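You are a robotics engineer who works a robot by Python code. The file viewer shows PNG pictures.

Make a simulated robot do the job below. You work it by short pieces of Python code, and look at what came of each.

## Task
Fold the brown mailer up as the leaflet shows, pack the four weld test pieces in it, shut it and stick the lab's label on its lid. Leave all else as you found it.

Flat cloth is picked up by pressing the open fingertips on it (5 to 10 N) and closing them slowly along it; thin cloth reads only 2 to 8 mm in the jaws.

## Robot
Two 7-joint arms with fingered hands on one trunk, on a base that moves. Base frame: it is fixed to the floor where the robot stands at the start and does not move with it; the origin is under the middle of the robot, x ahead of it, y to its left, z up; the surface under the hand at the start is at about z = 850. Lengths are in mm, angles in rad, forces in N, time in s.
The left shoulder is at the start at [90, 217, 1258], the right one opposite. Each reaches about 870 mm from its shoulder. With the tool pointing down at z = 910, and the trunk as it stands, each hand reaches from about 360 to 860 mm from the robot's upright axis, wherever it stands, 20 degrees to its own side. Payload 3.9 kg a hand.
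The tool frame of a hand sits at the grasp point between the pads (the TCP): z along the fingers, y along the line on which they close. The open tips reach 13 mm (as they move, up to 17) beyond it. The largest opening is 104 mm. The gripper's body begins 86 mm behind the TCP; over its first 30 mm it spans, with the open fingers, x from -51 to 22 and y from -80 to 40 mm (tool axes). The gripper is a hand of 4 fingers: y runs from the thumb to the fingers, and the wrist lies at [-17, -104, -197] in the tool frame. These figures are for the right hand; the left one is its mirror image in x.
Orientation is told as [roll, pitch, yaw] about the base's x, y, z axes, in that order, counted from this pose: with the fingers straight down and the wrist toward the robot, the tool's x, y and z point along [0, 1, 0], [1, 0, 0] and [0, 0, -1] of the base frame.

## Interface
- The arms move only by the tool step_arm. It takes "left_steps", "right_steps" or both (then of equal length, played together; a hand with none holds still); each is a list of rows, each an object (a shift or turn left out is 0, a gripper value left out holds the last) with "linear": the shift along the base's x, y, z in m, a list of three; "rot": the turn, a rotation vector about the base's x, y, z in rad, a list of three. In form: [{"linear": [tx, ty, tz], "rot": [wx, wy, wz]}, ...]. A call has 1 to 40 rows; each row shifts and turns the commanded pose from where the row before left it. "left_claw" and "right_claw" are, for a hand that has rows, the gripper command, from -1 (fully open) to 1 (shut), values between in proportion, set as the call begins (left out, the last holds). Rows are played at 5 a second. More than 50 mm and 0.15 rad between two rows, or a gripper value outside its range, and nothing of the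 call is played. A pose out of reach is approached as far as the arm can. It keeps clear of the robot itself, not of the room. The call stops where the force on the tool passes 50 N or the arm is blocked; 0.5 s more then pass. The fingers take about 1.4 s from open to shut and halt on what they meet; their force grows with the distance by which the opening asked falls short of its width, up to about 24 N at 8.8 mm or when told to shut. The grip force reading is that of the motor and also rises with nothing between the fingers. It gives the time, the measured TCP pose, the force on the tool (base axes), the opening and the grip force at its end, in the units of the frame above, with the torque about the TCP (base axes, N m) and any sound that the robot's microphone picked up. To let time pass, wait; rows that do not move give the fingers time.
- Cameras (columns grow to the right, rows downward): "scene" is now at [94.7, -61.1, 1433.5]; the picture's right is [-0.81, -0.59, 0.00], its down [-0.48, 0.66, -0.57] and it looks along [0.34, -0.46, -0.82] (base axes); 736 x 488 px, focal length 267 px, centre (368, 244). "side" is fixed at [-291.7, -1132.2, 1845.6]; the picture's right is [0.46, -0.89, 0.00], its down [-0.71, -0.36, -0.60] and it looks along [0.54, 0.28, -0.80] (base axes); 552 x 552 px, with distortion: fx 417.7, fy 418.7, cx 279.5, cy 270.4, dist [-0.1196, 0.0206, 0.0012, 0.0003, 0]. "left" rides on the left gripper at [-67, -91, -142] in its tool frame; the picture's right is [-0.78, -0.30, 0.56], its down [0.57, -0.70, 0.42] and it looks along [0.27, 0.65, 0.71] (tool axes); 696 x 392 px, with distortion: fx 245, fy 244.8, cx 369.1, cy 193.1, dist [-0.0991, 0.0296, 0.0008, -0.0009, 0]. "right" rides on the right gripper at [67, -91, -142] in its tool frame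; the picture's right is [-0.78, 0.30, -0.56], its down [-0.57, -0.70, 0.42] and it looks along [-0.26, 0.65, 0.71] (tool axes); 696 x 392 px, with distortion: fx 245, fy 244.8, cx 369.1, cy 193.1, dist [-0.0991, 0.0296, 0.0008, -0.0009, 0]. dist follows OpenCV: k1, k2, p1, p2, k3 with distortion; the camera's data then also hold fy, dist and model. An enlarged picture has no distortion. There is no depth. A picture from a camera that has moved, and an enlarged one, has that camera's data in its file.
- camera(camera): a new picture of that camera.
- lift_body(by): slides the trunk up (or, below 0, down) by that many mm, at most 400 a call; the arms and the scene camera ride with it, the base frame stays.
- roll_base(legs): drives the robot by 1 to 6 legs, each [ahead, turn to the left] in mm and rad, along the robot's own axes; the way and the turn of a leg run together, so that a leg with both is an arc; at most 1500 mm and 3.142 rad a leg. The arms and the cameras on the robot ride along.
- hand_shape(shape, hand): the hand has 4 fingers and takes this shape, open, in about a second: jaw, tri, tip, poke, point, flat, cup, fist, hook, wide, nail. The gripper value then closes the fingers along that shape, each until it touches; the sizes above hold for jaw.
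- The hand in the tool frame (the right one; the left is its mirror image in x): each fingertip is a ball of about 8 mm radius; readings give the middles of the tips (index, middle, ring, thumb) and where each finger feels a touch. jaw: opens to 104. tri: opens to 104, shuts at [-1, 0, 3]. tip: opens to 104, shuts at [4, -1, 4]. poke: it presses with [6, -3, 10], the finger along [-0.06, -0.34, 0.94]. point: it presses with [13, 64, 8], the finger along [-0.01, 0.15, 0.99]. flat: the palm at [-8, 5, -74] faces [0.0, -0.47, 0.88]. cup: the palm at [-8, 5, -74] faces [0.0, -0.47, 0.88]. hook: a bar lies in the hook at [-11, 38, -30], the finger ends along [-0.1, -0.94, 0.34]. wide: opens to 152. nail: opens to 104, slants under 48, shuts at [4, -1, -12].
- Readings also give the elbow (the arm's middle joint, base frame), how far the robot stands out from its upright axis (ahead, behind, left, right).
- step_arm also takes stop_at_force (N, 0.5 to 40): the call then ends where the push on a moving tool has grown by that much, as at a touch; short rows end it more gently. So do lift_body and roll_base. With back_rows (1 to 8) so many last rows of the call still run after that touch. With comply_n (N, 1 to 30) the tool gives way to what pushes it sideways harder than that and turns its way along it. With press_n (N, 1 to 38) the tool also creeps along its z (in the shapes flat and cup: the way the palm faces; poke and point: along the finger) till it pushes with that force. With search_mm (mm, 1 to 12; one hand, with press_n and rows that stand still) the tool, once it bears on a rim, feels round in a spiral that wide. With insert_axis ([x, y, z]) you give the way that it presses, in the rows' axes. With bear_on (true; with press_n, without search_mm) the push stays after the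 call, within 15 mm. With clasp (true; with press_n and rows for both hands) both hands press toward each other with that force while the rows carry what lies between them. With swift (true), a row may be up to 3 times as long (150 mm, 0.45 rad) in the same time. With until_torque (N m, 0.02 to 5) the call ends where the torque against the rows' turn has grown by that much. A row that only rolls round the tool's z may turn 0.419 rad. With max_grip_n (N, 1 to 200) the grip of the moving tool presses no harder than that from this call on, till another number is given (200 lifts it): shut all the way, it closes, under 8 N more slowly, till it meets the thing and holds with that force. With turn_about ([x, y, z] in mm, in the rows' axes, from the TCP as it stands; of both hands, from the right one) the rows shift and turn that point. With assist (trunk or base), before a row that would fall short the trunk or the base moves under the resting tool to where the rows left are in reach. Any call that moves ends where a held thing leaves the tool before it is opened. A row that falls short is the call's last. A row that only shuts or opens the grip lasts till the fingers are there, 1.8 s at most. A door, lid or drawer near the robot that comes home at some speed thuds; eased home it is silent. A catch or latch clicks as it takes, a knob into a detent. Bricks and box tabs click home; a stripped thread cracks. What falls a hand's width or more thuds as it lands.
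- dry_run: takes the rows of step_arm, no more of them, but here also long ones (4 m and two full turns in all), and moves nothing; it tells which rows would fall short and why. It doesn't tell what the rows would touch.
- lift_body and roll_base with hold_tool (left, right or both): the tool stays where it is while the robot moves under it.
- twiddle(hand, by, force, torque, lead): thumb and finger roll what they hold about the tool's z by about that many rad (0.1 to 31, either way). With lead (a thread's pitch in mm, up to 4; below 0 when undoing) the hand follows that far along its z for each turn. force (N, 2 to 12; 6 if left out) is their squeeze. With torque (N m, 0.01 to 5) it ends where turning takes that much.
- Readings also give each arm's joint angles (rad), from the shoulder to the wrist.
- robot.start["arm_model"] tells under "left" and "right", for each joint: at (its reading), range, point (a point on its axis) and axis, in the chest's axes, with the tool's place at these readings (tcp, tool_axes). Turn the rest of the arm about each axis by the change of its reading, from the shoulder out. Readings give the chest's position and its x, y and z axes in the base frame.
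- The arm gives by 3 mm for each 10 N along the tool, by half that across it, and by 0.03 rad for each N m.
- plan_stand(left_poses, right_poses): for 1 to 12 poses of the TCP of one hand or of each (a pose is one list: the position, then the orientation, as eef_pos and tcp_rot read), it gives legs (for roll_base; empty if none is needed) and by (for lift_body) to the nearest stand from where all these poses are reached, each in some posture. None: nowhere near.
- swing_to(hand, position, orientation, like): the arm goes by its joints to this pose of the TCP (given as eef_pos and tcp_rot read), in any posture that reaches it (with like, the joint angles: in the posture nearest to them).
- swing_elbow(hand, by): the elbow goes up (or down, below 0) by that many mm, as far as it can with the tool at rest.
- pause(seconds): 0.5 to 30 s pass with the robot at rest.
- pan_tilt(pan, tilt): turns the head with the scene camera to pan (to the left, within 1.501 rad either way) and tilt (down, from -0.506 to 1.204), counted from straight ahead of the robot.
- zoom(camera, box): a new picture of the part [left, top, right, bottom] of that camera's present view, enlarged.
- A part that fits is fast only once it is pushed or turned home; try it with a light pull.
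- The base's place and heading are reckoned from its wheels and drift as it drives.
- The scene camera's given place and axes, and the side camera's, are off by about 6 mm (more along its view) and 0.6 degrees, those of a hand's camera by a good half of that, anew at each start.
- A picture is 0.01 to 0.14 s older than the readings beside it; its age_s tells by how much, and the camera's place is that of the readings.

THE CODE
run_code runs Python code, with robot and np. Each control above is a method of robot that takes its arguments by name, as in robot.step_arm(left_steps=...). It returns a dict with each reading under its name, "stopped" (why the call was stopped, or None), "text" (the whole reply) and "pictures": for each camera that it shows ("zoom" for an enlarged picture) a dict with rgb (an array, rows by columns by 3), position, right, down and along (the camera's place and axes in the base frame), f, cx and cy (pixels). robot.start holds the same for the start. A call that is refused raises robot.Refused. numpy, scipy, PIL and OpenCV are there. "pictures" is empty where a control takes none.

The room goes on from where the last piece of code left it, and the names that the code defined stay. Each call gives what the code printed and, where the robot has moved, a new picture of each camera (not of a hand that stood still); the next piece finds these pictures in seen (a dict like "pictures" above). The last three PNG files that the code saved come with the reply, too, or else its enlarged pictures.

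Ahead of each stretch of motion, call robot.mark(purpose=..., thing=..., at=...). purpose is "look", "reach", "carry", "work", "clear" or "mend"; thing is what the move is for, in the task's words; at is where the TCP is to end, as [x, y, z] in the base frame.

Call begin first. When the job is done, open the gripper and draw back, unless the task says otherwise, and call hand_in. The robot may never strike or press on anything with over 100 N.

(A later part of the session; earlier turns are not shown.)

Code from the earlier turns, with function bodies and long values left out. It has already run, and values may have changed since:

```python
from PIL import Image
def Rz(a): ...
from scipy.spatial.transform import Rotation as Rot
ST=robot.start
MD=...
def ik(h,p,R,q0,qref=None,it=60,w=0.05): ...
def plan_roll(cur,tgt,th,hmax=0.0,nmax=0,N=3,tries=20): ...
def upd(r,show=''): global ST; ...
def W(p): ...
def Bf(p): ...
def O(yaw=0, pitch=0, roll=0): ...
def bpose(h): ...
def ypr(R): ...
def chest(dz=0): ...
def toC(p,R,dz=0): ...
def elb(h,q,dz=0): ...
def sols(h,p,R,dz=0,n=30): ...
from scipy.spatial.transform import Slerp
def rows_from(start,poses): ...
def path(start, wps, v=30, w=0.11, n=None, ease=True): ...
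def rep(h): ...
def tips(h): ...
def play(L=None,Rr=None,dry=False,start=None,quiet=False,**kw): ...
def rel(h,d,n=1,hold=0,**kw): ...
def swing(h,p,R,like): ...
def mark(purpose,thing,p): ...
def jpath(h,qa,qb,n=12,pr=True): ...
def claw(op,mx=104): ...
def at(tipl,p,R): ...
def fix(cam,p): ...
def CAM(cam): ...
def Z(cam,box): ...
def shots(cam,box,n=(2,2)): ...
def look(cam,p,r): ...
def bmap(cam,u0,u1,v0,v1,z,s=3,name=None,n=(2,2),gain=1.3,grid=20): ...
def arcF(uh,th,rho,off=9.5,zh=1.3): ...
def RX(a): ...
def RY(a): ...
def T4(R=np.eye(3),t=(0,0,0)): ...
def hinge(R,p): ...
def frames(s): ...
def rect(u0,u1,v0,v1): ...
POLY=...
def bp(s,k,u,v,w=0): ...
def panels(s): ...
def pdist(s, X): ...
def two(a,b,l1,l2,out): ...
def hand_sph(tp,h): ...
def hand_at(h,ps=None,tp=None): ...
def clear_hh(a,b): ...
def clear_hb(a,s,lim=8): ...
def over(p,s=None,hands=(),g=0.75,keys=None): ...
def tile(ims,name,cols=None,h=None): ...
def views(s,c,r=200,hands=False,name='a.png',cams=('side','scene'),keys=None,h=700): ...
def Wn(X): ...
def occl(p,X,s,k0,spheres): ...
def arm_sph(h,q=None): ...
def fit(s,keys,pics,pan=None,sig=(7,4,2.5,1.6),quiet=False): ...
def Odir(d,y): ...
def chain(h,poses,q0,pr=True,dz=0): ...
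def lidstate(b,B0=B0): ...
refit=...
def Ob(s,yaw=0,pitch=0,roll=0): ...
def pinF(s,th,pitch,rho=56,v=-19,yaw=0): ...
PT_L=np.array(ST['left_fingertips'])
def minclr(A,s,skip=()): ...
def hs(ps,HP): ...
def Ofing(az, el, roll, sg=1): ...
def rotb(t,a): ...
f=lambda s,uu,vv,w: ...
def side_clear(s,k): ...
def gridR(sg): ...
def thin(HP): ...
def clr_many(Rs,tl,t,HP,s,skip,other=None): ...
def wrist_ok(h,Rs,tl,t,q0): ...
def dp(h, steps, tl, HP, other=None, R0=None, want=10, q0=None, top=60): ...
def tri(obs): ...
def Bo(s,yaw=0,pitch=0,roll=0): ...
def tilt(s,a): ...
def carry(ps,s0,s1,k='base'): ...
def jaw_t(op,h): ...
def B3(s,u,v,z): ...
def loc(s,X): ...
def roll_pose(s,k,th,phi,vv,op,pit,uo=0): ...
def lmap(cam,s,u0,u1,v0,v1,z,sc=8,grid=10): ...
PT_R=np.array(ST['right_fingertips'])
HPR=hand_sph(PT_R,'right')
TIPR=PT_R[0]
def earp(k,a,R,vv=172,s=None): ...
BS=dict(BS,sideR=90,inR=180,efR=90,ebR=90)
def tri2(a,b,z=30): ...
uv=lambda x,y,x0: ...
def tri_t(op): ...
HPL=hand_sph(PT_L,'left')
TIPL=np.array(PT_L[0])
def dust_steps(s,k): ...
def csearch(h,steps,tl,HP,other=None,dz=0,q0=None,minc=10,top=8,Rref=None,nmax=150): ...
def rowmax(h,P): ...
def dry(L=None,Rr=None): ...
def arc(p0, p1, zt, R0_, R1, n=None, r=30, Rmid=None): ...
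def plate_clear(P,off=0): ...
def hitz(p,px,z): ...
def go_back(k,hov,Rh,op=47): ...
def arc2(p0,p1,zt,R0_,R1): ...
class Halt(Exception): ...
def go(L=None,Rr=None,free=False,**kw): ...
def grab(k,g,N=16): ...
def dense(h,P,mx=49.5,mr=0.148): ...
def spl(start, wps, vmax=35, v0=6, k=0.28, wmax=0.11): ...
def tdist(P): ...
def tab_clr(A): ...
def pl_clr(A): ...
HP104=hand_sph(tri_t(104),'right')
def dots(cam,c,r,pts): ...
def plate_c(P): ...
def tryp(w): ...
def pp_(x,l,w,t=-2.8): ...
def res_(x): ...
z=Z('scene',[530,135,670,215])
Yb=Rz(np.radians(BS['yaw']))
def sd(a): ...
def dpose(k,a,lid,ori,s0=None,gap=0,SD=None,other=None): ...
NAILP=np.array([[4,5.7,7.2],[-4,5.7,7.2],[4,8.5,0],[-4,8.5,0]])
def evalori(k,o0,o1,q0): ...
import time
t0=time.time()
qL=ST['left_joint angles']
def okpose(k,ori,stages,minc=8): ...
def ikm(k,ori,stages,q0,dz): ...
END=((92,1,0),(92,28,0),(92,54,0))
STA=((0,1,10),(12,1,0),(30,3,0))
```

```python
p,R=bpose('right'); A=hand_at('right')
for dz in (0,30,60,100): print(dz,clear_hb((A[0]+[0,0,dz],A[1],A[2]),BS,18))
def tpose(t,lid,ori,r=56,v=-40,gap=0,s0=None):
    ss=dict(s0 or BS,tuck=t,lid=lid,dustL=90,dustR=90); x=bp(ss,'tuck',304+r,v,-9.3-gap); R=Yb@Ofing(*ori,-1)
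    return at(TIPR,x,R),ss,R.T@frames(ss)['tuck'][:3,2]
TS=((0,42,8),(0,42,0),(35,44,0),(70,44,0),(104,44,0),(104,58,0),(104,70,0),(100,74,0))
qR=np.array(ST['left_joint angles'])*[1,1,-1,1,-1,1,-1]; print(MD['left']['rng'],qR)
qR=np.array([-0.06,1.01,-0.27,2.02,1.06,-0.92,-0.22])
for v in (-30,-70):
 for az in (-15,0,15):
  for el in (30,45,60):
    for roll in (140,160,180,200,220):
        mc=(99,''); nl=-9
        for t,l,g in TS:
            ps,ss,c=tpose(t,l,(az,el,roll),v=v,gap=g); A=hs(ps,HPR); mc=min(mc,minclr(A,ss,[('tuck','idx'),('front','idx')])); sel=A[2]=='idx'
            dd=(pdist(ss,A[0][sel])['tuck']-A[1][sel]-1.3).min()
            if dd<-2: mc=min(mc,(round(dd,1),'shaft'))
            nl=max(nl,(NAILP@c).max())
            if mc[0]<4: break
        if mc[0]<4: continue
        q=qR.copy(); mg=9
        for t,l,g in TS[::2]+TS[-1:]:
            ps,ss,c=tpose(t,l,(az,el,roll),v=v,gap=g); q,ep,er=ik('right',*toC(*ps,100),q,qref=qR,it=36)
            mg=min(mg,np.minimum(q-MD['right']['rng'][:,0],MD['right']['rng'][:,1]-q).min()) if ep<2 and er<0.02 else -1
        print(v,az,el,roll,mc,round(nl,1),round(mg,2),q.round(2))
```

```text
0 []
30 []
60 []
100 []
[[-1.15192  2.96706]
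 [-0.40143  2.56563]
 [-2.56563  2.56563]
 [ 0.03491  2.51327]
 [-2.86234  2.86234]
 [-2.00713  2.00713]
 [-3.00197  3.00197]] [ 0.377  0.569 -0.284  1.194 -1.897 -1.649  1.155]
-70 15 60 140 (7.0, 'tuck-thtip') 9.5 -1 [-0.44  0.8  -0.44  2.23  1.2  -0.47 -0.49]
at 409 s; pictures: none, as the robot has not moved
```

```python
def tstage(t,l,v,ori,g=0,r=56):
    ps,ss,c=tpose(t,l,ori,v=v,gap=g,r=r); A=hs(ps,HPR); mc=minclr(A,ss,[('tuck','idx'),('front','idx')]); sel=A[2]=='idx'
    dd=(pdist(ss,A[0][sel])['tuck']-A[1][sel]-1.3).min()
    if dd<-1.5: mc=min(mc,(round(dd,1),'shaft'))
    return ps,mc,round(float((NAILP@c).max()),1)
def ikq(h,ps,q0,dz,qref=None):
    q,ep,er=ik(h,*toC(*ps,dz),np.array(q0,float),qref=np.array(q0 if qref is None else qref,float),it=36)
    return q,(round(float(np.minimum(q-MD[h]['rng'][:,0],MD[h]['rng'][:,1]-q).min()),2) if ep<2 and er<0.02 else -1)
t0=time.time(); TAB={}
ORS=[(az,el,roll) for az in (-30,-15,0,15,30,50,75) for el in (10,25,40,55,70) for roll in (120,150,180,210,240)]
STG=((0,42),(35,44),(70,44),(104,44),(104,70))
for v in (-50,-85):
    for ori in ORS:
        row=[tstage(t,l,v,ori) for t,l in STG]
        TAB[v,ori]=[(x[1][0],x[2],ikq('right',x[0],qR,100)[1] if x[1][0]>=8 else None) for x in row]
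for k,row in TAB.items():
    ok=[c>=8 and m is not None and m>0.1 for c,n,m in row]
    if sum(ok)>=3: print(k,' '.join(('%4.0f/%.1f/%.2f'%x if o else '      -      ') for x,o in zip(row,ok)))
print(time.time()-t0)
```

```text
5.9/0.60       -      
(-85, (-30, 40, 150))   15/4.0/0.26   14/1.8/0.27   15/2.8/0.26   10/2.8/0.23       -      
(-85, (-30, 55, 120))   17/3.1/0.41   22/4.9/0.36   26/7.3/0.41   18/7.1/0.52       -      
(-85, (-30, 55, 150))   18/5.5/0.35   19/3.5/0.38   17/4.7/0.39   12/4.3/0.37       -      
(-85, (-30, 70, 120))   18/4.1/0.25   24/5.3/0.19   30/8.3/0.23   23/8.2/0.33    9/7.6/0.41
(-85, (-30, 70, 150))   21/6.7/0.43   23/5.6/0.48   20/6.4/0.50   10/5.7/0.51       -      
(-85, (-15, 10, 120))   14/-2.8/0.64   14/0.5/0.65   18/3.4/0.61       -             -      
(-85, (-15, 25, 120))   14/-1.9/0.49   16/2.1/0.49   21/5.1/0.57   12/6.8/0.71       -      
(-85, (-15, 25, 150))   11/0.5/0.42   14/-0.7/0.40   16/1.7/0.37   11/3.5/0.32       -      
(-85, (-15, 40, 120))   14/-0.4/0.34   18/3.5/0.32   24/6.6/0.39   17/7.4/0.51       -      
(-85, (-15, 40, 150))   14/2.1/0.52   16/1.2/0.52   18/3.6/0.50   15/4.8/0.48       -      
(-85, (-15, 40, 180))   14/5.1/0.17   12/1.9/0.18   10/0.7/0.17       -             -      
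(-85, (-15, 55, 120))   15/1.0/0.19   21/4.5/0.16   28/7.8/0.21   21/8.4/0.32   12/8.6/0.45
(-85, (-15, 55, 150))   16/3.7/0.54   19/2.9/0.49   22/5.4/0.55   20/6.1/0.63       -      
(-85, (-15, 55, 180))   18/6.5/0.26   17/4.2/0.29   11/3.0/0.29       -             -      
(-85, (-15, 70, 150))   18/5.0/0.38   23/5.0/0.32   26/7.0/0.36   20/7.2/0.46   11/5.7/0.56
(-85, (-15, 70, 180))   22/7.6/0.31   22/6.2/0.36   10/5.2/0.39       -             -      
(-85, (0, 10, 120))   15/-4.4/0.44   14/-0.1/0.48   20/4.0/0.59   12/7.0/0.64       -      
(-85, (0, 10, 150))   13/-2.9/0.55   14/-3.3/0.49   12/0.5/0.44       -             -      
(-85, (0, 25, 120))   14/-3.3/0.28   16/1.6/0.30   22/5.7/0.39   17/7.7/0.52       -      
(-85, (0, 25, 150))   13/-1.5/0.64   14/-1.3/0.63   16/2.4/0.59   16/5.3/0.56       -      
(-85, (0, 25, 180))   10/1.9/0.32   12/-1.0/0.30   14/-0.7/0.26   11/1.9/0.21       -      
(-85, (0, 40, 120))   14/-2.4/0.13   18/3.0/0.13   26/7.1/0.21   20/8.6/0.32   12/9.1/0.50
(-85, (0, 40, 150))   14/0.1/0.47   16/0.6/0.46   20/4.3/0.54   20/6.5/0.67       -      
(-85, (0, 40, 180))   12/3.3/0.42   13/1.3/0.42   15/1.6/0.41   16/3.4/0.38       -      
(-85, (0, 55, 150))   15/1.7/0.31   18/2.3/0.28   24/6.1/0.34   22/7.6/0.46   12/7.0/0.60
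(-85, (0, 55, 180))   16/4.8/0.51   17/3.6/0.53   18/3.8/0.53   15/4.8/0.53       -      
(-85, (0, 70, 150))   16/3.2/0.18   22/4.4/0.13   28/7.5/0.17   24/8.5/0.28   17/7.3/0.38
(-85, (0, 70, 180))   19/6.1/0.49   22/5.7/0.43   22/5.9/0.46   14/6.1/0.57   11/4.8/0.66
(-85, (0, 70, 210))   24/8.5/0.22   23/7.3/0.27   11/4.3/0.30       -             -      
(-85, (15, 10, 120))       -         16/-0.5/0.34   22/4.6/0.46   11/7.9/0.51       -      
(-85, (15, 25, 120))   16/-4.4/0.11   17/1.2/0.15   25/6.1/0.25   21/8.8/0.37   10/8.8/0.57
(-85, (15, 25, 150))   16/-3.4/0.44   14/-1.8/0.46   18/3.0/0.57   20/6.7/0.61       -      
(-85, (15, 25, 180))   11/-0.1/0.55   14/-1.6/0.52   14/0.0/0.48   17/3.7/0.44       -      
(-85, (15, 25, 210))   10/3.5/0.29   11/1.5/0.27   13/-1.0/0.24    9/0.5/0.21       -      
(-85, (15, 25, 240))   16/6.7/0.12   10/4.8/0.13   10/1.7/0.12       -             -      
(-85, (15, 40, 150))   14/-2.0/0.25   15/0.1/0.26   21/4.9/0.35   22/7.8/0.47   10/8.3/0.67
(-85, (15, 40, 180))   12/1.3/0.55   15/0.7/0.53   17/2.3/0.61   21/5.2/0.63       -      
(-85, (15, 40, 210))   13/4.8/0.38   13/3.4/0.39   14/0.9/0.38   13/2.1/0.36       -      
(-85, (15, 40, 240))   20/7.4/0.17   15/6.4/0.20   11/3.0/0.21       -             -      
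(-85, (15, 55, 150))       -             -         25/6.6/0.16   23/8.8/0.27   14/8.4/0.42
(-85, (15, 55, 180))   15/2.9/0.39   18/3.0/0.36   21/4.5/0.42   23/6.5/0.54       -      
(-85, (15, 55, 210))   17/6.1/0.44   17/5.2/0.47   17/2.8/0.48   11/3.7/0.48       -      
(-85, (15, 55, 240))   24/8.4/0.18   20/7.6/0.23   13/4.0/0.25       -             -      
(-85, (15, 70, 180))   16/4.4/0.28   21/5.1/0.23   26/6.5/0.27   23/7.6/0.37   14/6.7/0.47
(-85, (15, 70, 210))   21/7.3/0.44   22/6.8/0.49   18/5.1/0.52       -             -      
(-85, (15, 70, 240))   28/9.2/0.14   25/8.4/0.20   14/4.5/0.24       -             -      
(-85, (30, 10, 120))       -         16/-0.8/0.27   22/4.9/0.36   14/8.7/0.33       -      
(-85, (30, 25, 120))       -             -         25/6.4/0.16   23/9.5/0.29   12/9.6/0.53
(-85, (30, 25, 150))       -         16/-2.2/0.32   20/3.5/0.43   23/7.7/0.49       -      
(-85, (30, 25, 180))       -         14/-2.3/0.54   15/0.6/0.58   21/5.1/0.56       -      
(-85, (30, 25, 210))       -         12/0.8/0.50   15/-0.2/0.47   13/2.3/0.44       -      
(-85, (30, 25, 240))       -         12/4.2/0.37   12/2.4/0.36   11/0.0/0.34       -      
(-85, (30, 40, 150))       -             -         23/5.3/0.20   24/8.8/0.32   14/9.5/0.53
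(-85, (30, 40, 180))   14/-0.7/0.33   14/-0.1/0.33   18/2.9/0.42   24/6.6/0.55   11/8.0/0.69
(-85, (30, 40, 210))   12/2.8/0.53   14/2.8/0.50   17/1.7/0.58   19/4.0/0.61       -      
(-85, (30, 40, 240))   17/5.9/0.42   16/5.8/0.44   14/3.7/0.45   12/1.7/0.45       -      
(-85, (30, 55, 180))   14/0.8/0.18   16/2.3/0.16   22/5.1/0.23   24/7.9/0.34   14/8.2/0.49
(-85, (30, 55, 210))   16/4.3/0.42   18/4.7/0.38   20/3.6/0.43   21/5.5/0.54       -      
(-85, (30, 55, 240))   21/7.1/0.41   20/7.2/0.46   17/4.5/0.48       -             -      
(-85, (30, 70, 210))   18/5.8/0.36   22/6.3/0.30   24/5.8/0.33   18/6.7/0.44   11/5.8/0.52
(-85, (30, 70, 240))   25/8.3/0.34   24/8.1/0.40   20/4.9/0.44       -             -      
(-85, (50, 10, 120))       -         14/-0.9/0.26   21/5.0/0.38   21/9.0/0.51       -      
(-85, (50, 10, 240))       -         12/1.5/0.54   14/2.0/0.51   14/1.8/0.43       -      
(-85, (50, 25, 120))       -             -         24/6.5/0.15   24/9.6/0.27   17/9.8/0.51
(-85, (50, 25, 150))       -         15/-2.3/0.23   20/3.7/0.35   24/8.3/0.48       -      
(-85, (50, 25, 180))       -         15/-3.2/0.40   18/1.1/0.51   24/6.3/0.65       -      
(-85, (50, 25, 210))       -         14/-0.1/0.41   15/1.0/0.51   20/4.2/0.57       -      
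(-85, (50, 25, 240))       -         14/3.4/0.40   16/3.5/0.47   19/2.5/0.59       -      
(-85, (50, 40, 180))   16/-3.4/0.11   15/-1.0/0.15   21/3.4/0.25   24/7.9/0.37   14/9.5/0.60
(-85, (50, 40, 210))   14/0.2/0.23   14/1.9/0.23   18/2.8/0.31   24/6.0/0.43    9/7.8/0.61
(-85, (50, 40, 240))   15/4.1/0.34   17/5.1/0.30   19/4.6/0.36   20/4.2/0.47       -      
(-85, (50, 55, 210))   14/1.8/0.13   17/3.8/0.11   22/4.4/0.17   24/7.5/0.28   12/8.1/0.42
(-85, (50, 55, 240))   18/5.1/0.31   20/6.5/0.26   22/5.3/0.30   19/5.6/0.40    9/5.6/0.50
(-85, (50, 70, 240))   20/6.6/0.35   24/7.5/0.28   24/5.8/0.30   12/6.4/0.40       -      
(-85, (75, 10, 120))       -          8/-0.5/0.41   15/4.6/0.47   23/8.0/0.51       -      
(-85, (75, 10, 240))       -         14/0.4/0.34   15/3.4/0.45   21/5.1/0.58       -      
(-85, (75, 25, 120))       -         10/1.3/0.17   19/6.0/0.23   24/8.4/0.31   21/9.0/0.42
(-85, (75, 25, 150))       -         13/-2.1/0.25   18/3.4/0.37   24/7.6/0.49       -      
(-85, (75, 25, 180))       -         16/-4.1/0.27   18/1.2/0.39   24/6.5/0.52       -      
(-85, (75, 25, 210))       -         15/-1.2/0.24   18/2.3/0.35   24/5.5/0.47       -      
(-85, (75, 25, 240))       -         14/2.3/0.17   18/4.8/0.26   24/5.6/0.38   10/7.5/0.58
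(-85, (75, 40, 120))       -         12/3.1/0.35   23/7.0/0.44       -         21/9.8/0.14
(-85, (75, 40, 180))       -             -         21/3.5/0.14   24/8.1/0.25   21/9.8/0.48
(-85, (75, 40, 210))       -             -         22/4.1/0.12   24/7.4/0.24   20/9.5/0.45
(-85, (75, 40, 240))       -             -         21/5.9/0.11   24/6.7/0.22   13/8.3/0.39
(-85, (75, 55, 120))       -         15/4.6/0.24   26/7.7/0.31   24/9.2/0.41   21/10.0/0.58
(-85, (75, 70, 120))    8/1.4/0.19   18/5.7/0.20   29/7.8/0.26   24/9.9/0.34   21/9.6/0.48
19.25771474838257
at 409 s; pictures: none, as the robot has not moved
```

```python
p,R=bpose('right'); mark('clear','blue weld test piece',p+[0,0,100])
r=upd(robot.lift_body(by=100)); print(r['stopped']); rep('right'); rep('left')
ps0,ss0,_=dpose('L',BS['dustL'],BS['lid'],(-3,15,120),gap=7,SD=(68,57))
mark('reach','left dust flap of the mailer',ps0[0])
r=upd(robot.hand_shape(shape='point',hand='left')); rep('left'); print(r['left_fingertips'])
p,R=bpose('left'); vb=Yb[:,1]
AP=spl((p,R),[(ps0[0]+38*vb+[8,0,14],ps0[1]),(ps0[0]+14*vb+[3,0,0],ps0[1]),ps0],vmax=32,v0=7,k=0.35,wmax=0.13)
for x in AP: print(x[0].round(),minclr(hs(x,HPL),BS),clear_hh(hs(x,HPL),hand_at('right'))[0], (x[0]+x[1]@[17,-104,-197]).round())
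dry(AP,None)
```

```text
None
right t=411 pos [ -5.8  11.2 142.6] ypr [12.6 -2.6 -7.4] F [-0.7 -0.1  0.5] T [-0.05  0.02 -0.01] open 26.2 grip 0.0 q [ 0.48  0.36 -1.17  2.01 -0.1  -1.61  1.07]
left t=411 pos [110.  257.5 193.9] ypr [-58.1 -44.9 -21. ] F [-0.6  0.4  0.3] T [-0.02 -0.    0.02] open 38.3 grip 0.1 q [ 0.38  0.57  0.28  1.19  1.9  -1.65 -1.16]
left t=413 pos [109.7 257.9 194.3] ypr [-58.1 -44.9 -21. ] F [0.2 0.3 0.1] T [0.03 0.03 0.  ] open 0.0 grip 0.1 q [ 0.38  0.57  0.28  1.19  1.9  -1.65 -1.16]
[[-12.7, 64.0, -0.7], [11.1, -7.8, -52.4], [30.2, -11.0, -56.5], [-19.5, 33.4, -27.2]]
[104. 258. 192.] (78.7, 'dustL-idxtip') 187.7 [ 71. 473. 241.]
[ 97. 257. 189.] (75.0, 'dustL-idxtip') 186.0 [ 61. 473. 233.]
[ 87. 256. 184.] (69.8, 'dustL-idxtip') 183.5 [ 47. 472. 222.]
[ 74. 253. 176.] (62.6, 'dustL-idxtip') 179.9 [ 28. 469. 205.]
[ 60. 246. 165.] (53.5, 'dustL-idxtip') 175.1 [  4. 462. 183.]
[ 48. 237. 153.] (45.2, 'dustL-idxtip') 169.9 [-18. 451. 160.]
[ 39. 226. 140.] (38.9, 'dustL-idxtip') 164.0 [-38. 436. 138.]
[ 33. 214. 126.] (32.8, 'dustL-idxtip') 157.6 [-55. 419. 117.]
[ 30. 203. 116.] (26.6, 'dustL-idxtip') 151.1 [-65. 404. 102.]
[ 28. 187. 106.] (15.9, 'dustL-idxtip') 138.2 [-66. 389.  92.]
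[ 27. 176. 104.] (10.6, 'dustL-idxtip') 127.7 [-67. 378.  91.]
[ 27. 168. 104.] (7.0, 'dustL-idxtip') 119.7 [-68. 370.  91.]
['every row is in reach']
at 413 s; pictures: scene, right, left, side
```

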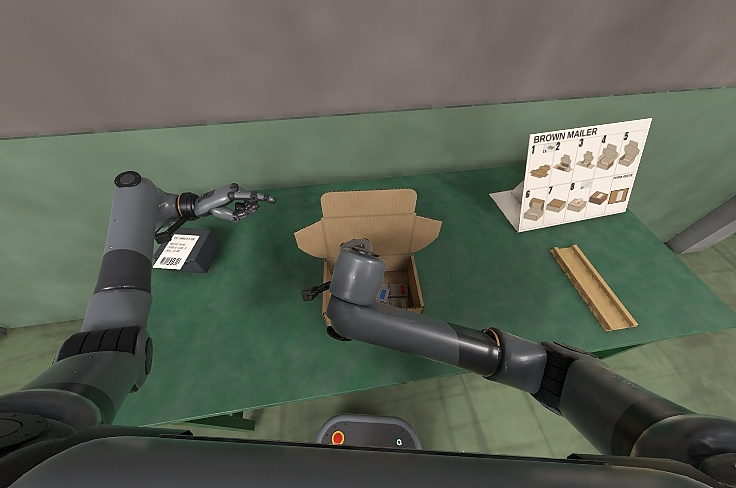

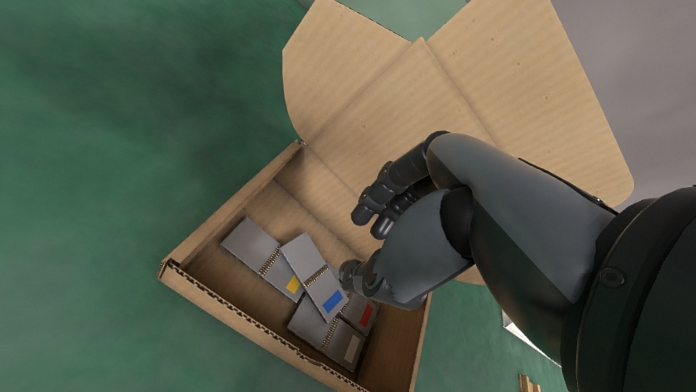

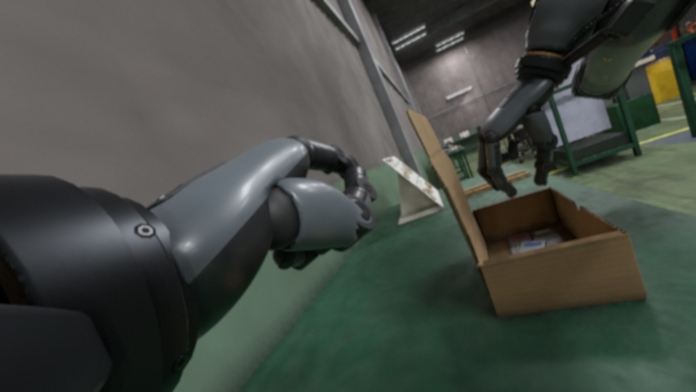

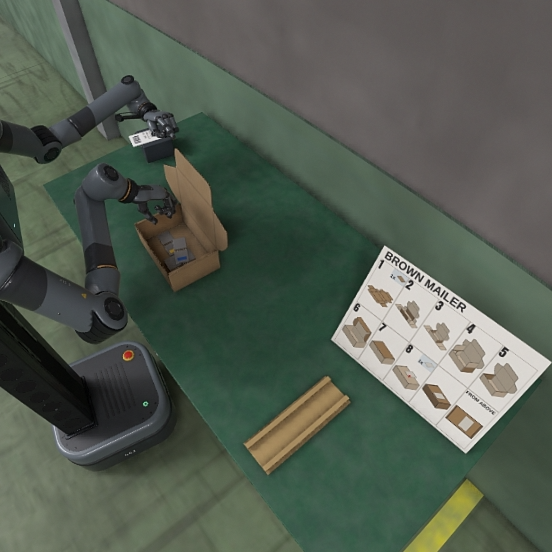

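```python
def sd1(a): return np.interp(a,[0,45,70,92],[68,68,73,82]),np.interp(a,[0,45,70,92],[57,56,54,52])
def ori1(a): return (np.interp(a,[10,30,92],[-3,0,28]),15,120)
def fold(k,As,lid=None,SDf=sd1): return [dpose(k,a,BS['lid'] if lid is None else lid,ori1(a),SD=SDf(a))[0] for a in As]
go(AP,None)
F1=fold('L',[13,18,25,33,41,48])
for a,x in zip([13,18,25,33,41,48],F1): print(clear_hb(hs(x,HPL),dict(BS,dustL=a),12))
mark('work','left dust flap of the mailer',fold('L',[92])[0][0])
r=go(F1,None); print(r.get('left_touch'))
refit(['u','v','yaw','back','lid','dustL','dustR'],s=dict(BS,dustL=42,lid=4),c=[50,20,140],r=230,h=800,hands=True)
```

```text
left t=416 pos [ 23.9 168.  105.9] ypr [ -5.1 -28.7 -72.4] F [-0.3  1.   2.1] T [ 0.03 -0.02  0.  ] open 96.0 grip 0.0 q [-0.1   0.25  0.27  1.52  1.95 -1.27 -0.68]
['dustL-idx 2', 'dustL-idxtip -0']
['dustL-idx 2', 'dustL-idxtip -0']
['dustL-idx 3', 'dustL-idxtip -0']
['dustL-idx 4', 'dustL-idxtip -0']
['dustL-idx 5', 'dustL-idxtip -0']
['dustL-idx 5', 'dustL-idxtip -0']
  > left_touch: [[-16.0, 59.2, 3.0], -, -, -]
left t=417 pos [ -8.7 140.7 105.3] ypr [  6.9 -29.1 -73.5] F [ 0.9  2.2 -0.6] T [-0.07  0.03  0.13] open 0.0 grip 0.0 q [-0.35  0.2   0.17  1.78  2.   -1.   -0.75]
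[[-16.0, 59.2, 3.0], None, None, None]
{'u': 4.4, 'v': -20.1, 'yaw': 7.0, 'back': 88.0, 'lid': 0.9, 'dustL': 37.8, 'dustR': -0.6} n 1290 med 0.8
at 417 s; pictures: scene, left, side, a.png
```

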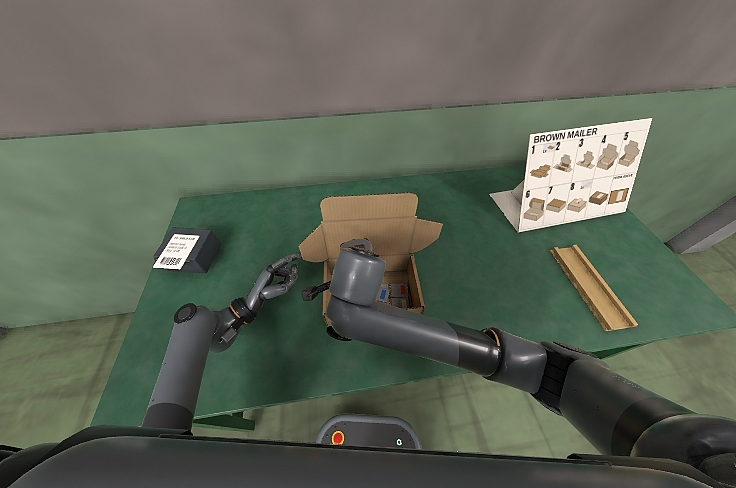

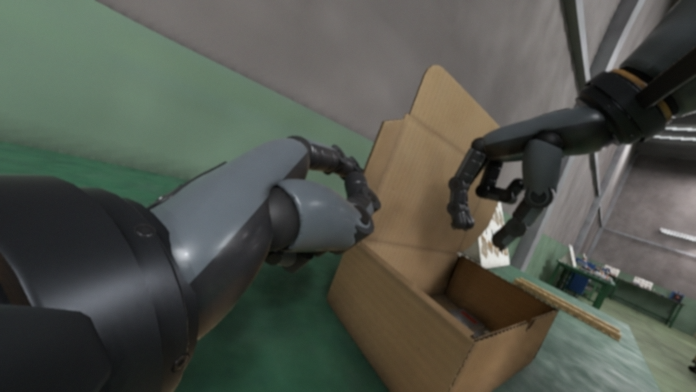

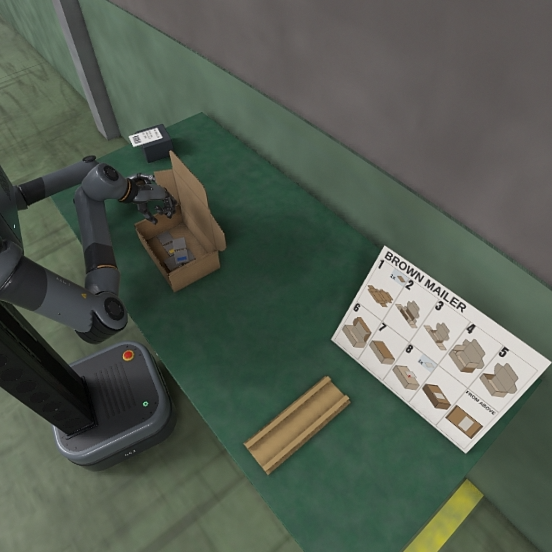

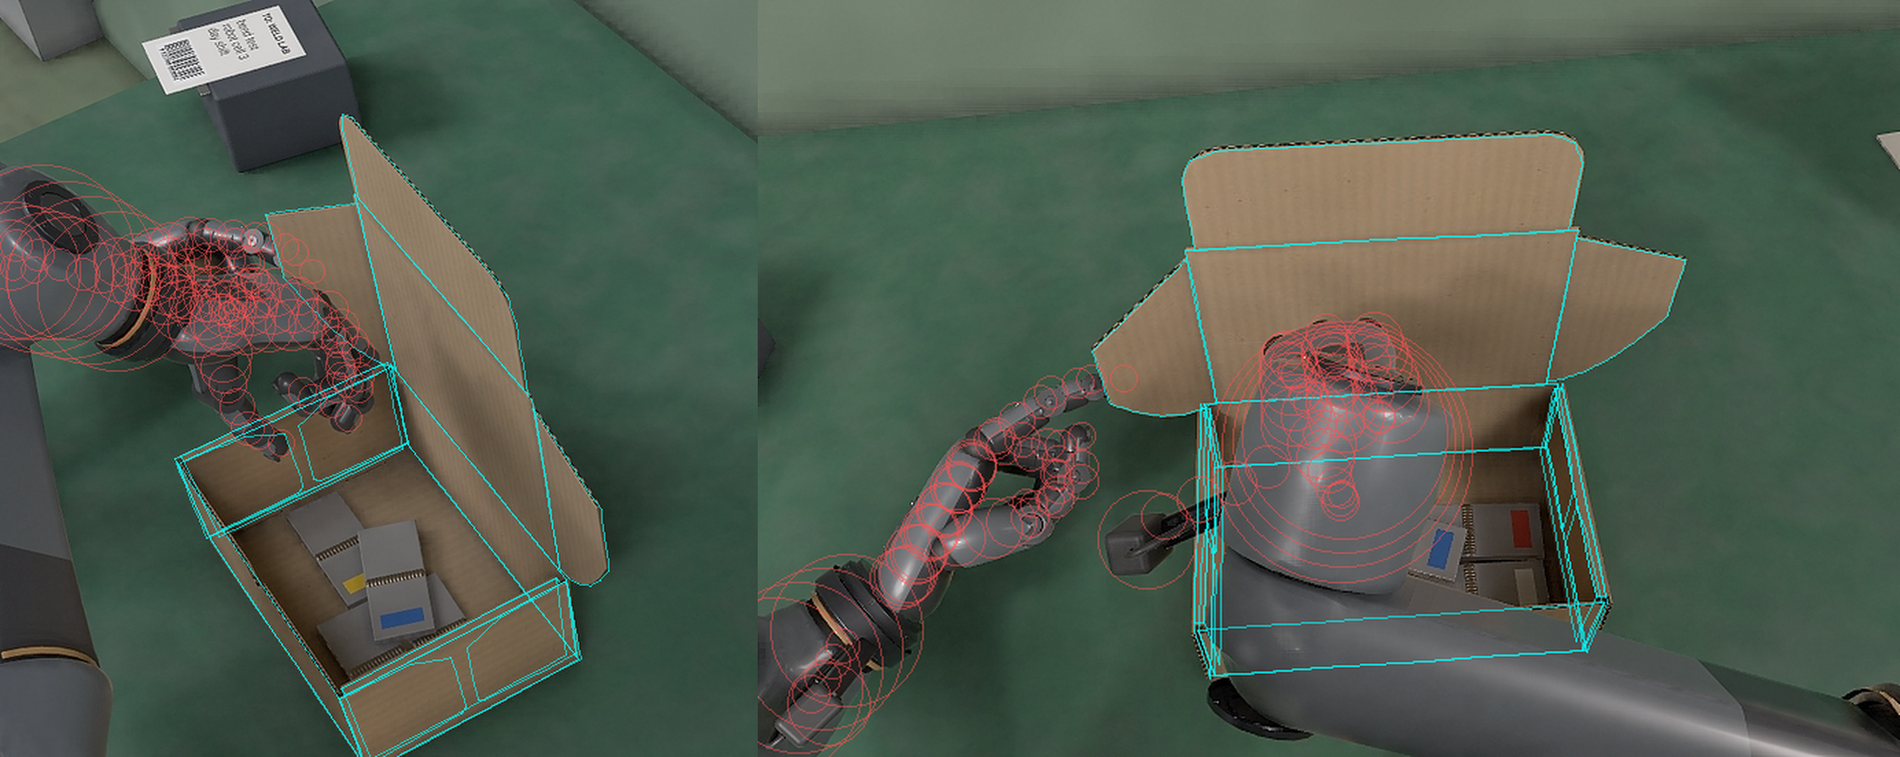

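```python
Yb=Rz(np.radians(BS['yaw'])); vb=Yb[:,1]; ub=Yb[:,0]; OFR=np.array([3.,0,0])
psR,ssR,_=dpose('R',0,BS['lid'],(-3,15,120),gap=7,SD=(68,57)); psR=(psR[0]+OFR,psR[1])
preR=(psR[0]-55*vb-8*ub+[0,0,12],psR[1]); p,R=bpose('right')
Rm=Rot.from_matrix([R,preR[1]]); sl=Slerp([0,1],Rm)
TR=spl((p,R),[(np.array([-8,-110,150.]),sl(0.25).as_matrix()),(np.array([10,-215,140.]),sl(0.65).as_matrix()),preR],vmax=42,v0=9,k=0.35,wmax=0.14)
HPt=hand_sph(ST['right_fingertips'],'right')
for x in TR: print(x[0].round(),minclr(hs(x,HPt),BS),(x[0]+x[1]@[-17,-104,-197]).round())
print(minclr(hs(preR,HPR),BS),minclr(hs(preR,HP104),BS))
APR=spl(preR,[(psR[0]-16*vb+[2,0,1],psR[1]),psR],vmax=22,v0=7,k=0.35)
for x in APR: print(x[0].round(),minclr(hs(x,HPR),BS))
dry(None,TR+APR); print(rowmax('right',TR))
```

```text
[ -7.   0. 145.] (38.1, 'lid-mid') [-119.  -23.  338.]
[ -7. -16. 147.] (40.6, 'lid-mid') [-119.  -49.  337.]
[ -8. -38. 148.] (43.7, 'lid-mid') [-118.  -84.  336.]
[ -8. -67. 149.] (47.6, 'lid-mid') [-117. -131.  333.]
[  -8. -101.  150.] (52.1, 'lid-mid') [-115. -188.  326.]
[  -7. -131.  150.] (53.3, 'spR-thtip') [-110. -244.  313.]
[  -5. -159.  148.] (53.9, 'spR-thtip') [-102. -295.  296.]
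[  -1. -183.  146.] (55.1, 'dustR-mid') [ -92. -341.  275.]
[   5. -203.  143.] (56.2, 'dustR-mid') [ -79. -380.  250.]
[  12. -218.  139.] (58.1, 'dustR-mid') [ -65. -410.  224.]
[  23. -230.  135.] (55.5, 'dustR-mid') [ -45. -434.  194.]
[  39. -239.  130.] (52.9, 'dustR-mid') [ -21. -452.  164.]
[  53. -245.  125.] (50.7, 'dustR-idx') [  -1. -461.  142.]
[  64. -247.  122.] (47.8, 'dustR-idxtip') [  14. -465.  125.]
[  72. -249.  119.] (46.0, 'dustR-idxtip') [  25. -467.  113.]
[  78. -249.  117.] (45.1, 'dustR-idxtip') [  33. -468.  104.]
(35.3, 'dustR-idxtip') (33.4, 'dustR-idxtip')
[  80. -243.  115.] (30.1, 'dustR-idxtip')
[  82. -234.  111.] (23.5, 'dustR-idxtip')
[  83. -222.  108.] (15.8, 'dustR-idxtip')
[  83. -210.  106.] (11.7, 'dustR-idxtip')
[  81. -201.  106.] (10.8, 'dustR-idxtip')
[  79. -194.  105.] (9.4, 'dustR-idxtip')
['every row is in reach']
(34, np.float64(0.133))
at 417 s; pictures: scene, side
```

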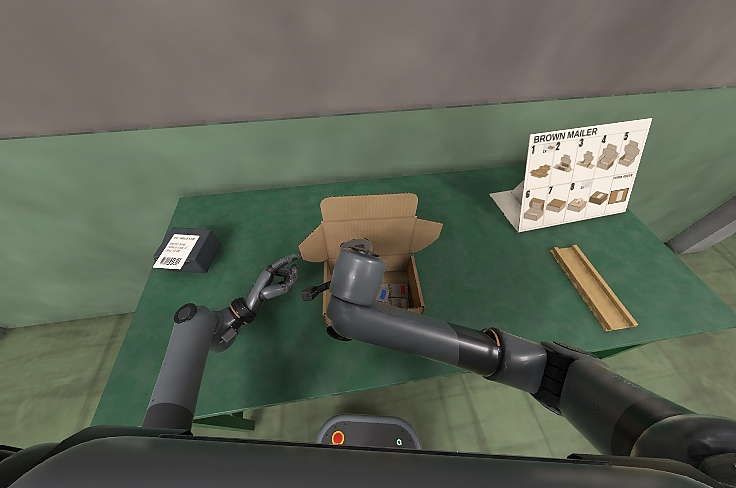

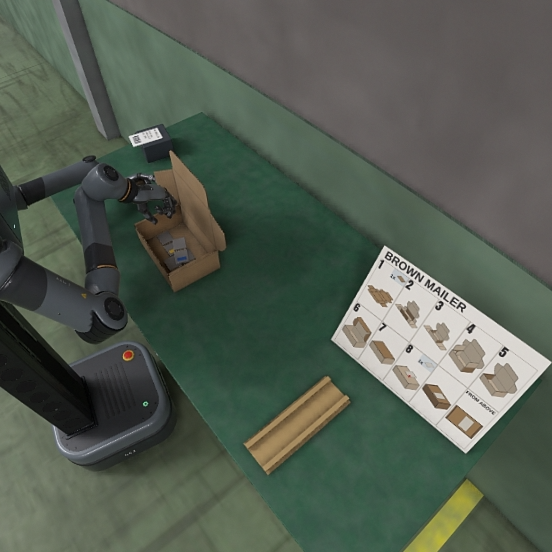

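```python
pL,RL=bpose('left'); print(np.linalg.norm(fold('L',[44])[0][0]-pL))
def foldL(As): return [dpose('L',a,BS['lid'],ori1(max(a,48)),SD=sd1(a))[0] for a in As]
F2=foldL([47,52,57,62])
mark('reach','right dust flap of the mailer',psR[0])
r=go(F2,TR); print(r.get('left_touch'))
r=upd(robot.hand_shape(shape='point',hand='right')); rep('right'); print(r['right_fingertips'])
refit(['u','v','yaw','back','lid','dustL','dustR','tuck'],s=dict(BS,dustL=58),c=[50,-15,140],r=250,h=800,hands=True)
```

```text
7.812903013878668
  > left_touch: [[-16.1, 60.5, 4.1], -, -, -]
left t=421 pos [-25.9 119.  110.9] ypr [ 12.8 -28.5 -72.5] F [ 0.5  1.6 -0.5] T [-0.04  0.07  0.07] open 0.0 grip 0.0 q [-0.49  0.2   0.07  1.91  2.04 -0.81 -0.81]
right t=421 pos [  78.9 -252.1  117.7] ypr [ 18.6 -28.9  72.7] F [ 0.   0.  -0.2] T [ 0.02 -0.01 -0.03] open 26.2 grip 0.1 q [ 0.72  0.94 -1.7   1.    0.65  1.34  1.49]
[[-16.1, 60.5, 4.1], None, None, None]
  > left_touch: [[-16.7, 57.3, 3.5], -, -, -]
right t=423 pos [  78.7 -251.9  117.8] ypr [ 18.6 -28.8  72.8] F [-0.5 -0.3 -0.1] T [0.03 0.01 0.02] open 0.2 grip 0.1 q [ 0.72  0.94 -1.7   1.    0.65  1.34  1.49]
[[12.3, 62.4, 1.7], [-11.6, -8.3, -51.4], [-30.4, -9.9, -57.6], [19.5, 32.9, -27.3]]
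{'u': -2.8, 'v': -27.3, 'yaw': 9.8, 'back': 88.1, 'lid': 1.1, 'dustL': 48.9, 'dustR': 0.6, 'tuck': 1.5} n 1953 med 0.8
at 423 s; pictures: scene, right, left, side, a.png
```

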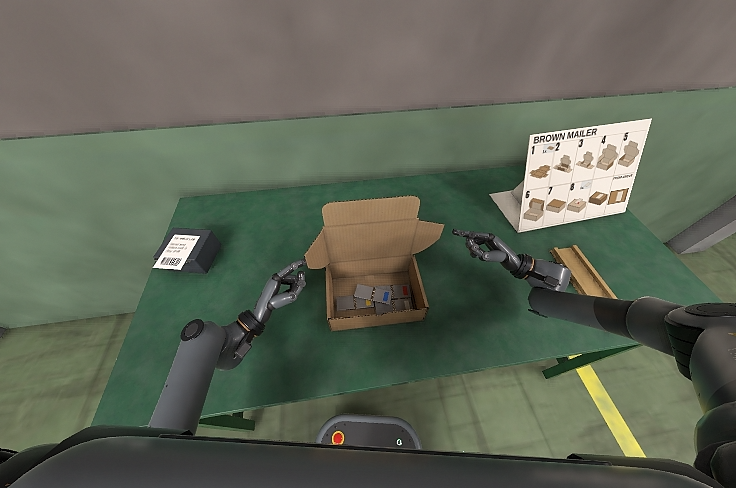

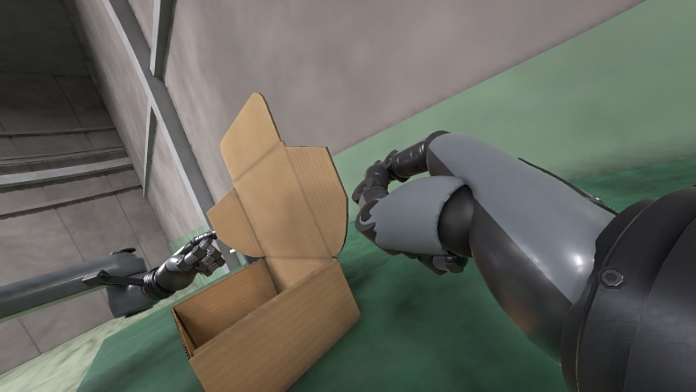

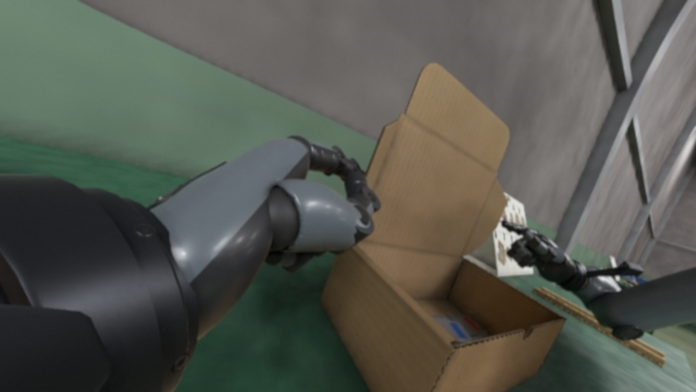

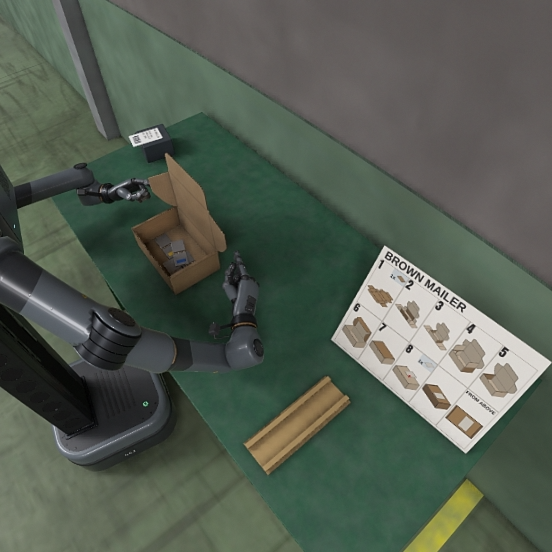

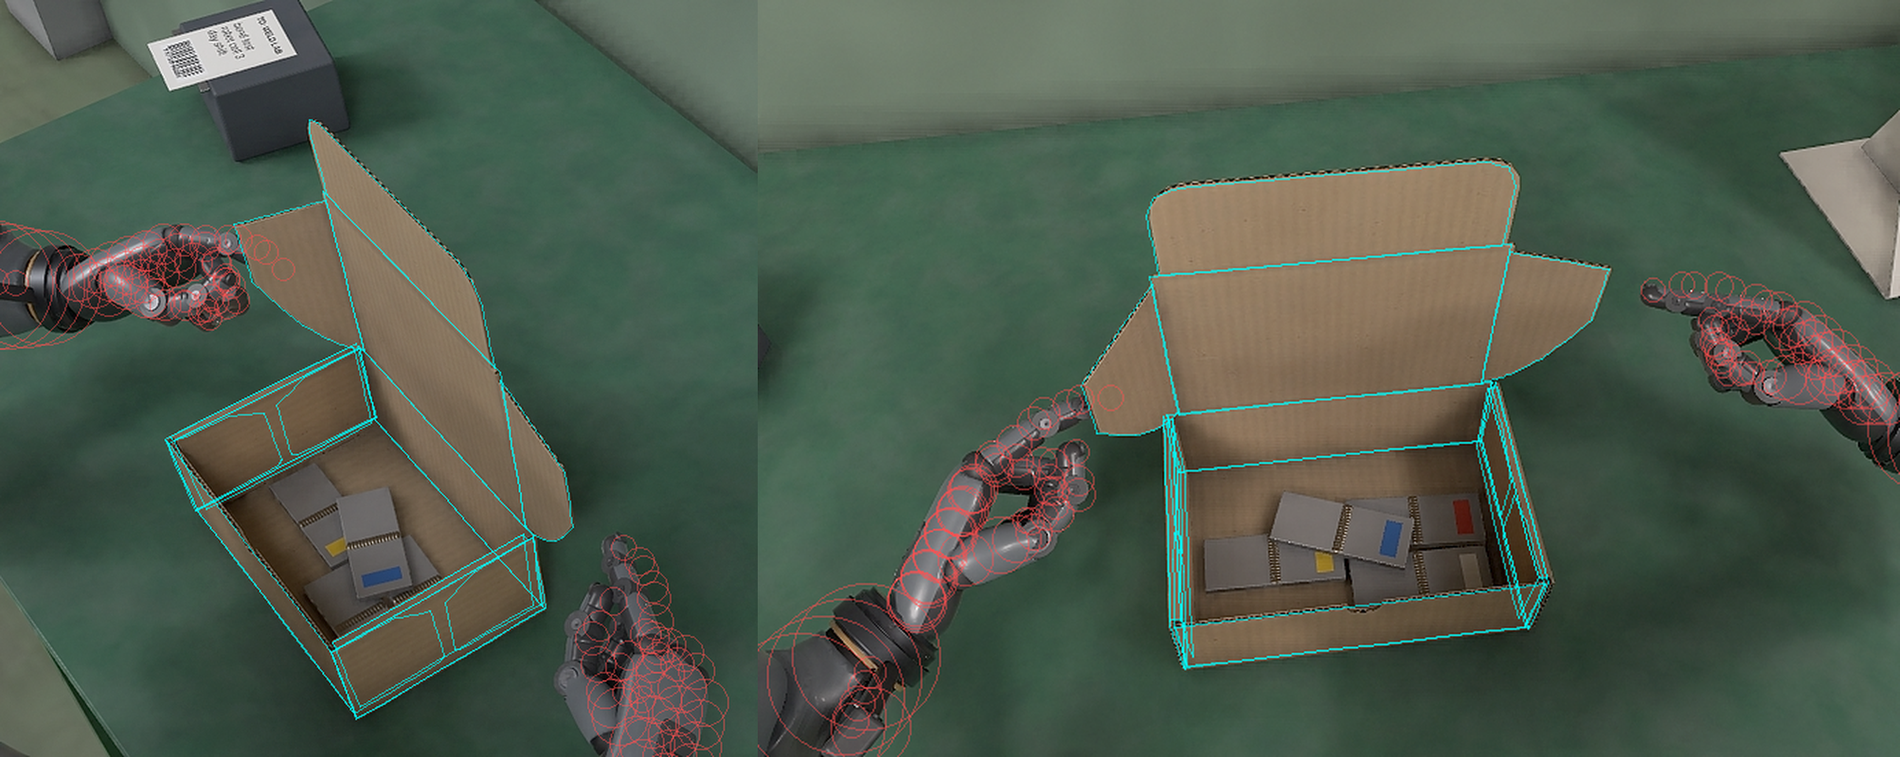

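```python
Yb=Rz(np.radians(BS['yaw'])); vb=Yb[:,1]; ub=Yb[:,0]
pL,RL=bpose('left'); tL=loc(BS,pL+RL@ST['left_fingertips'][0]); print(tL,ST['left_ft_force'])
Fd=frames(BS)['dustL']; print('finger in flap',((pL+RL@ST['left_fingertips'][0]-Fd[:3,3])@Fd[:3,:3])-[154.5,110,0])
def sim(paths,PAR,T=3.0,dt=3e-4,aL0=49):
    # paths: f(t01)->(L:(a,d,s),R:(a,d,s)); PAR rows: mu_t,mu_f,My,el(deg)
    PAR=np.array(PAR,float); nP=len(PAR); n=int(T/dt); tt=np.linspace(0,1,n); HU_=0.079
    def fp(a,d,s,sg): a=np.radians(a); d=d/1e3; return np.stack([HU_-d*np.sin(a)+.0093*np.cos(a),sg*(.11+d*np.cos(a)+.0093*np.sin(a)),.079+s/1e3],-1)
    FP=np.array([[fp(*[np.interp(tt,np.linspace(0,1,len(c)),c) for c in np.array(pp[i],float).T],sg) for i,sg in ((0,1),(1,-1))] for pp in paths])
    FP=np.repeat(FP,nP,0); P=np.tile(PAR,(len(paths),1)); N=len(P); mut,muf,My,el=P.T; el=np.radians(el); sg=np.array([1,-1.])
    x=np.zeros((N,3)); v=np.zeros((N,3)); a=np.tile(np.radians([aL0,0.]),(N,1)); ap=a.copy(); ap[:,0]=np.maximum(np.radians(12),a[:,0]-el*0.9)
    C=np.array([[.076,.12],[.076,-.12],[-.076,.12],[-.076,-.12]]); fc=np.zeros((N,4,2)); ft=np.zeros((N,2,2)); prev=None
    for i in range(n):
        c,s=np.cos(x[:,2:3]),np.sin(x[:,2:3]); D=FP[:,:,i,:2]-x[:,None,:2]; U=c*D[...,0]+s*D[...,1]; V=-s*D[...,0]+c*D[...,1]; Zz=FP[:,:,i,2]
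        du=U-HU_; dv=sg*V-.11; d=-du*np.sin(a)+dv*np.cos(a); w=du*np.cos(a)+dv*np.sin(a)
        Nf=np.clip((.0093+.001-w)*2000,0,30)*(d<.074)*(d>0)*(w>0); cur=np.stack([d,Zz],-1)
        if prev is not None: ft+=2000*(cur-prev)
        prev=cur; m=np.linalg.norm(ft,axis=-1)+1e-9; ft*=np.minimum(1,muf[:,None]*Nf/m)[...,None]
        Fu=-Nf*np.cos(a)-ft[...,0]*np.sin(a); Fv=sg*(-Nf*np.sin(a)+ft[...,0]*np.cos(a)); Fz=ft[...,1]
        e=np.clip(a-ap,-el[:,None],el[:,None]); ap=a-e; a=a+dt*(Nf*d-My[:,None]*e/el[:,None])/0.01
        Wt=8.4-Fz.sum(1); Mu=(Fu*Zz-Fz*U).sum(1); Mv=(Fv*Zz-Fz*V).sum(1)
        Nc=np.maximum(0,Wt[:,None]/4+Mu[:,None]*C[:,0]/(4*.076**2)+Mv[:,None]*C[:,1]/(4*.12**2)); Nc*=(Wt/Nc.sum(1))[:,None]
        vu=c[:,0]*v[:,0]+s[:,0]*v[:,1]; vv=-s[:,0]*v[:,0]+c[:,0]*v[:,1]
        vc=np.stack([vu[:,None]-v[:,2:3]*C[:,1],vv[:,None]+v[:,2:3]*C[:,0]],-1); fc-=5000*vc*dt; fq=fc-30*vc
        lim=mut[:,None]*Nc; fc*=np.minimum(1,lim/(np.linalg.norm(fc,axis=-1)+1e-9))[...,None]; fq*=np.minimum(1,lim/(np.linalg.norm(fq,axis=-1)+1e-9))[...,None]
        fu=Fu.sum(1)+fq[...,0].sum(1); fv=Fv.sum(1)+fq[...,1].sum(1); Tz=(U*Fv-V*Fu).sum(1)+(C[:,0]*fq[...,1]-C[:,1]*fq[...,0]).sum(1)
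        v+=dt*np.c_[(c[:,0]*fu-s[:,0]*fv)/.85,(s[:,0]*fu+c[:,0]*fv)/.85,Tz/.005]; x+=dt*v
    R_=np.c_[x[:,:2]*1e3,np.degrees(x[:,2]),np.degrees(a),d*1e3].reshape(len(paths),nP,-1)
    return R_
PAR=[(0.33,0.5,0.15,28),(0.33,0.8,0.15,28),(0.36,0.5,0.15,40),(0.36,0.8,0.17,40),(0.33,1.0,0.15,15),(0.33,0.6,0.15,15)]
cand={
 'arcs':([(49,50,68)]*3+[(60,50,68),(75,50,68),(90,50,68)],[(0,57,68),(20,57,68),(40,57,68),(57,56,68),(75,54,68),(90,52,68)]),
 'relaxL':([(35,54,68),(30,56,68),(40,56,68),(55,54,68),(72,52,68),(90,50,68)],[(0,60,68),(20,60,68),(38,58,68),(55,56,68),(72,54,68),(90,52,68)]),
 'inward':([(49,52,68),(49,52,68),(52,50,68),(60,48,68),(75,46,68),(90,44,68)],[(0,63,72),(18,58,72),(36,53,72),(54,49,72),(72,46,72),(90,44,72)]),
 'down':([(49,52,88),(49,52,80),(52,52,72),(60,52,64),(75,52,60),(90,50,60)],[(0,62,95),(18,60,86),(36,58,77),(54,56,68),(72,54,64),(90,52,62)]),
}
t0=time.time(); Rs=sim(list(cand.values()),PAR,T=2.4)
for k,r_ in zip(cand,Rs): print(k); print(r_.round().astype(int))
print(time.time()-t0)
```

```text
[ 49.83486259 146.48034608 151.1321807 ] [1.5, 1.1, -0.3]
finger in flap [71.45964665 46.77801791 -7.60338827]
arcs
[[-46 -20  -9  45   0  47 -24]
 [  0  -1   0  88  91  49  53]
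 [ -1   0   0  89  90  49  51]
 [  0  -2   1  87  91  49  53]
 [-46 -20 -10  47   0  49 -25]
 [-45 -20 -10  47   0  49 -25]]
relaxL
[[-44 -22 -10  48   0  52 -27]
 [  1   0   0  90  89  52  53]
 [  0   0   0  90  89  50  52]
 [  1   0   0  90  89  50  54]
 [-40 -14 -12  59   0  53 -22]
 [-43 -23 -11  48   0  55 -29]]
inward
[[-38 -21  -8  45   0  47 -24]
 [  3   0   0  89  90  47  47]
 [  0   0   0  89  89  44  44]
 [  2  -1   0  88  90  46  47]
 [-37 -22 -10  48   0  51 -26]
 [-37 -22 -10  48   0  51 -26]]
down
[[-48 -18  -9  44   0  43 -21]
 [  0   0   0  89  90  50  52]
 [  0   0   0  89  90  50  52]
 [  0   0   0  89  90  50  52]
 [  0   0   0  89  90  50  52]
 [-45 -19 -10  48   0  48 -23]]
1.6715097427368164
at 423 s; pictures: none, as the robot has not moved
```

```python
import itertools
PAR=[(mt,mf,My,el) for mt in (0.3,0.36) for mf in (0.5,0.7,1.0) for My,el in ((0.15,18),(0.15,28),(0.16,40))]
cand={}
for nmL,Lp in {'hold':[(49,47,71),(49,47,68),(50,47,65),(60,47,62),(75,47,62),(90,47,62)],
               'relax10':[(49,47,71),(40,51,68),(42,52,65),(56,51,62),(73,49,62),(90,47,62)],
               'relax20':[(49,47,71),(30,54,68),(36,54,65),(54,52,62),(72,50,62),(90,47,62)],
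               'lead':[(49,47,71),(56,46,68),(63,45,65),(70,45,62),(80,45,62),(90,45,62)]}.items():
    for nmR,Rp_ in {'down':[(0,62,88),(18,61,78),(36,60,68),(54,57,64),(72,54,62),(90,50,62)],
                    'downin':[(0,63,88),(18,59,78),(36,55,68),(54,52,62),(72,49,62),(90,47,62)],
                    'downout':[(0,58,88),(18,61,78),(36,62,70),(54,59,66),(72,54,62),(90,49,62)]}.items():
        cand[nmL,nmR]=(Lp,Rp_)
Rs=sim(list(cand.values()),PAR,T=3.0)
for k,r_ in zip(cand,Rs): ok=(r_[:,4]>75)&(r_[:,3]>70); print(k,ok.sum(),''.join('#' if o else '.' for o in ok),np.abs(r_[ok,:3]).max(0).round())
```

```text
('hold', 'down') 13 ....#####.######## [5. 4. 1.]
('hold', 'downin') 13 ....#####.######## [4. 4. 1.]
('hold', 'downout') 13 ....#####.######## [6. 5. 1.]
('relax10', 'down') 14 ..#.#####.######## [6. 3. 1.]
('relax10', 'downin') 13 ....#####.######## [3. 2. 1.]
('relax10', 'downout') 14 ..#.#####.######## [6. 4. 1.]
('relax20', 'down') 14 ..#.#####.######## [3. 5. 2.]
('relax20', 'downin') 14 ..#.#####.######## [ 6. 10.  3.]
('relax20', 'downout') 14 ..#.#####.######## [4. 5. 2.]
('lead', 'down') 11 .....####..####### [5. 7. 1.]
('lead', 'downin') 11 .....####..####### [3. 5. 1.]
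('lead', 'downout') 12 ....#####..####### [10.  8.  1.]
at 423 s; pictures: none, as the robot has not moved
```

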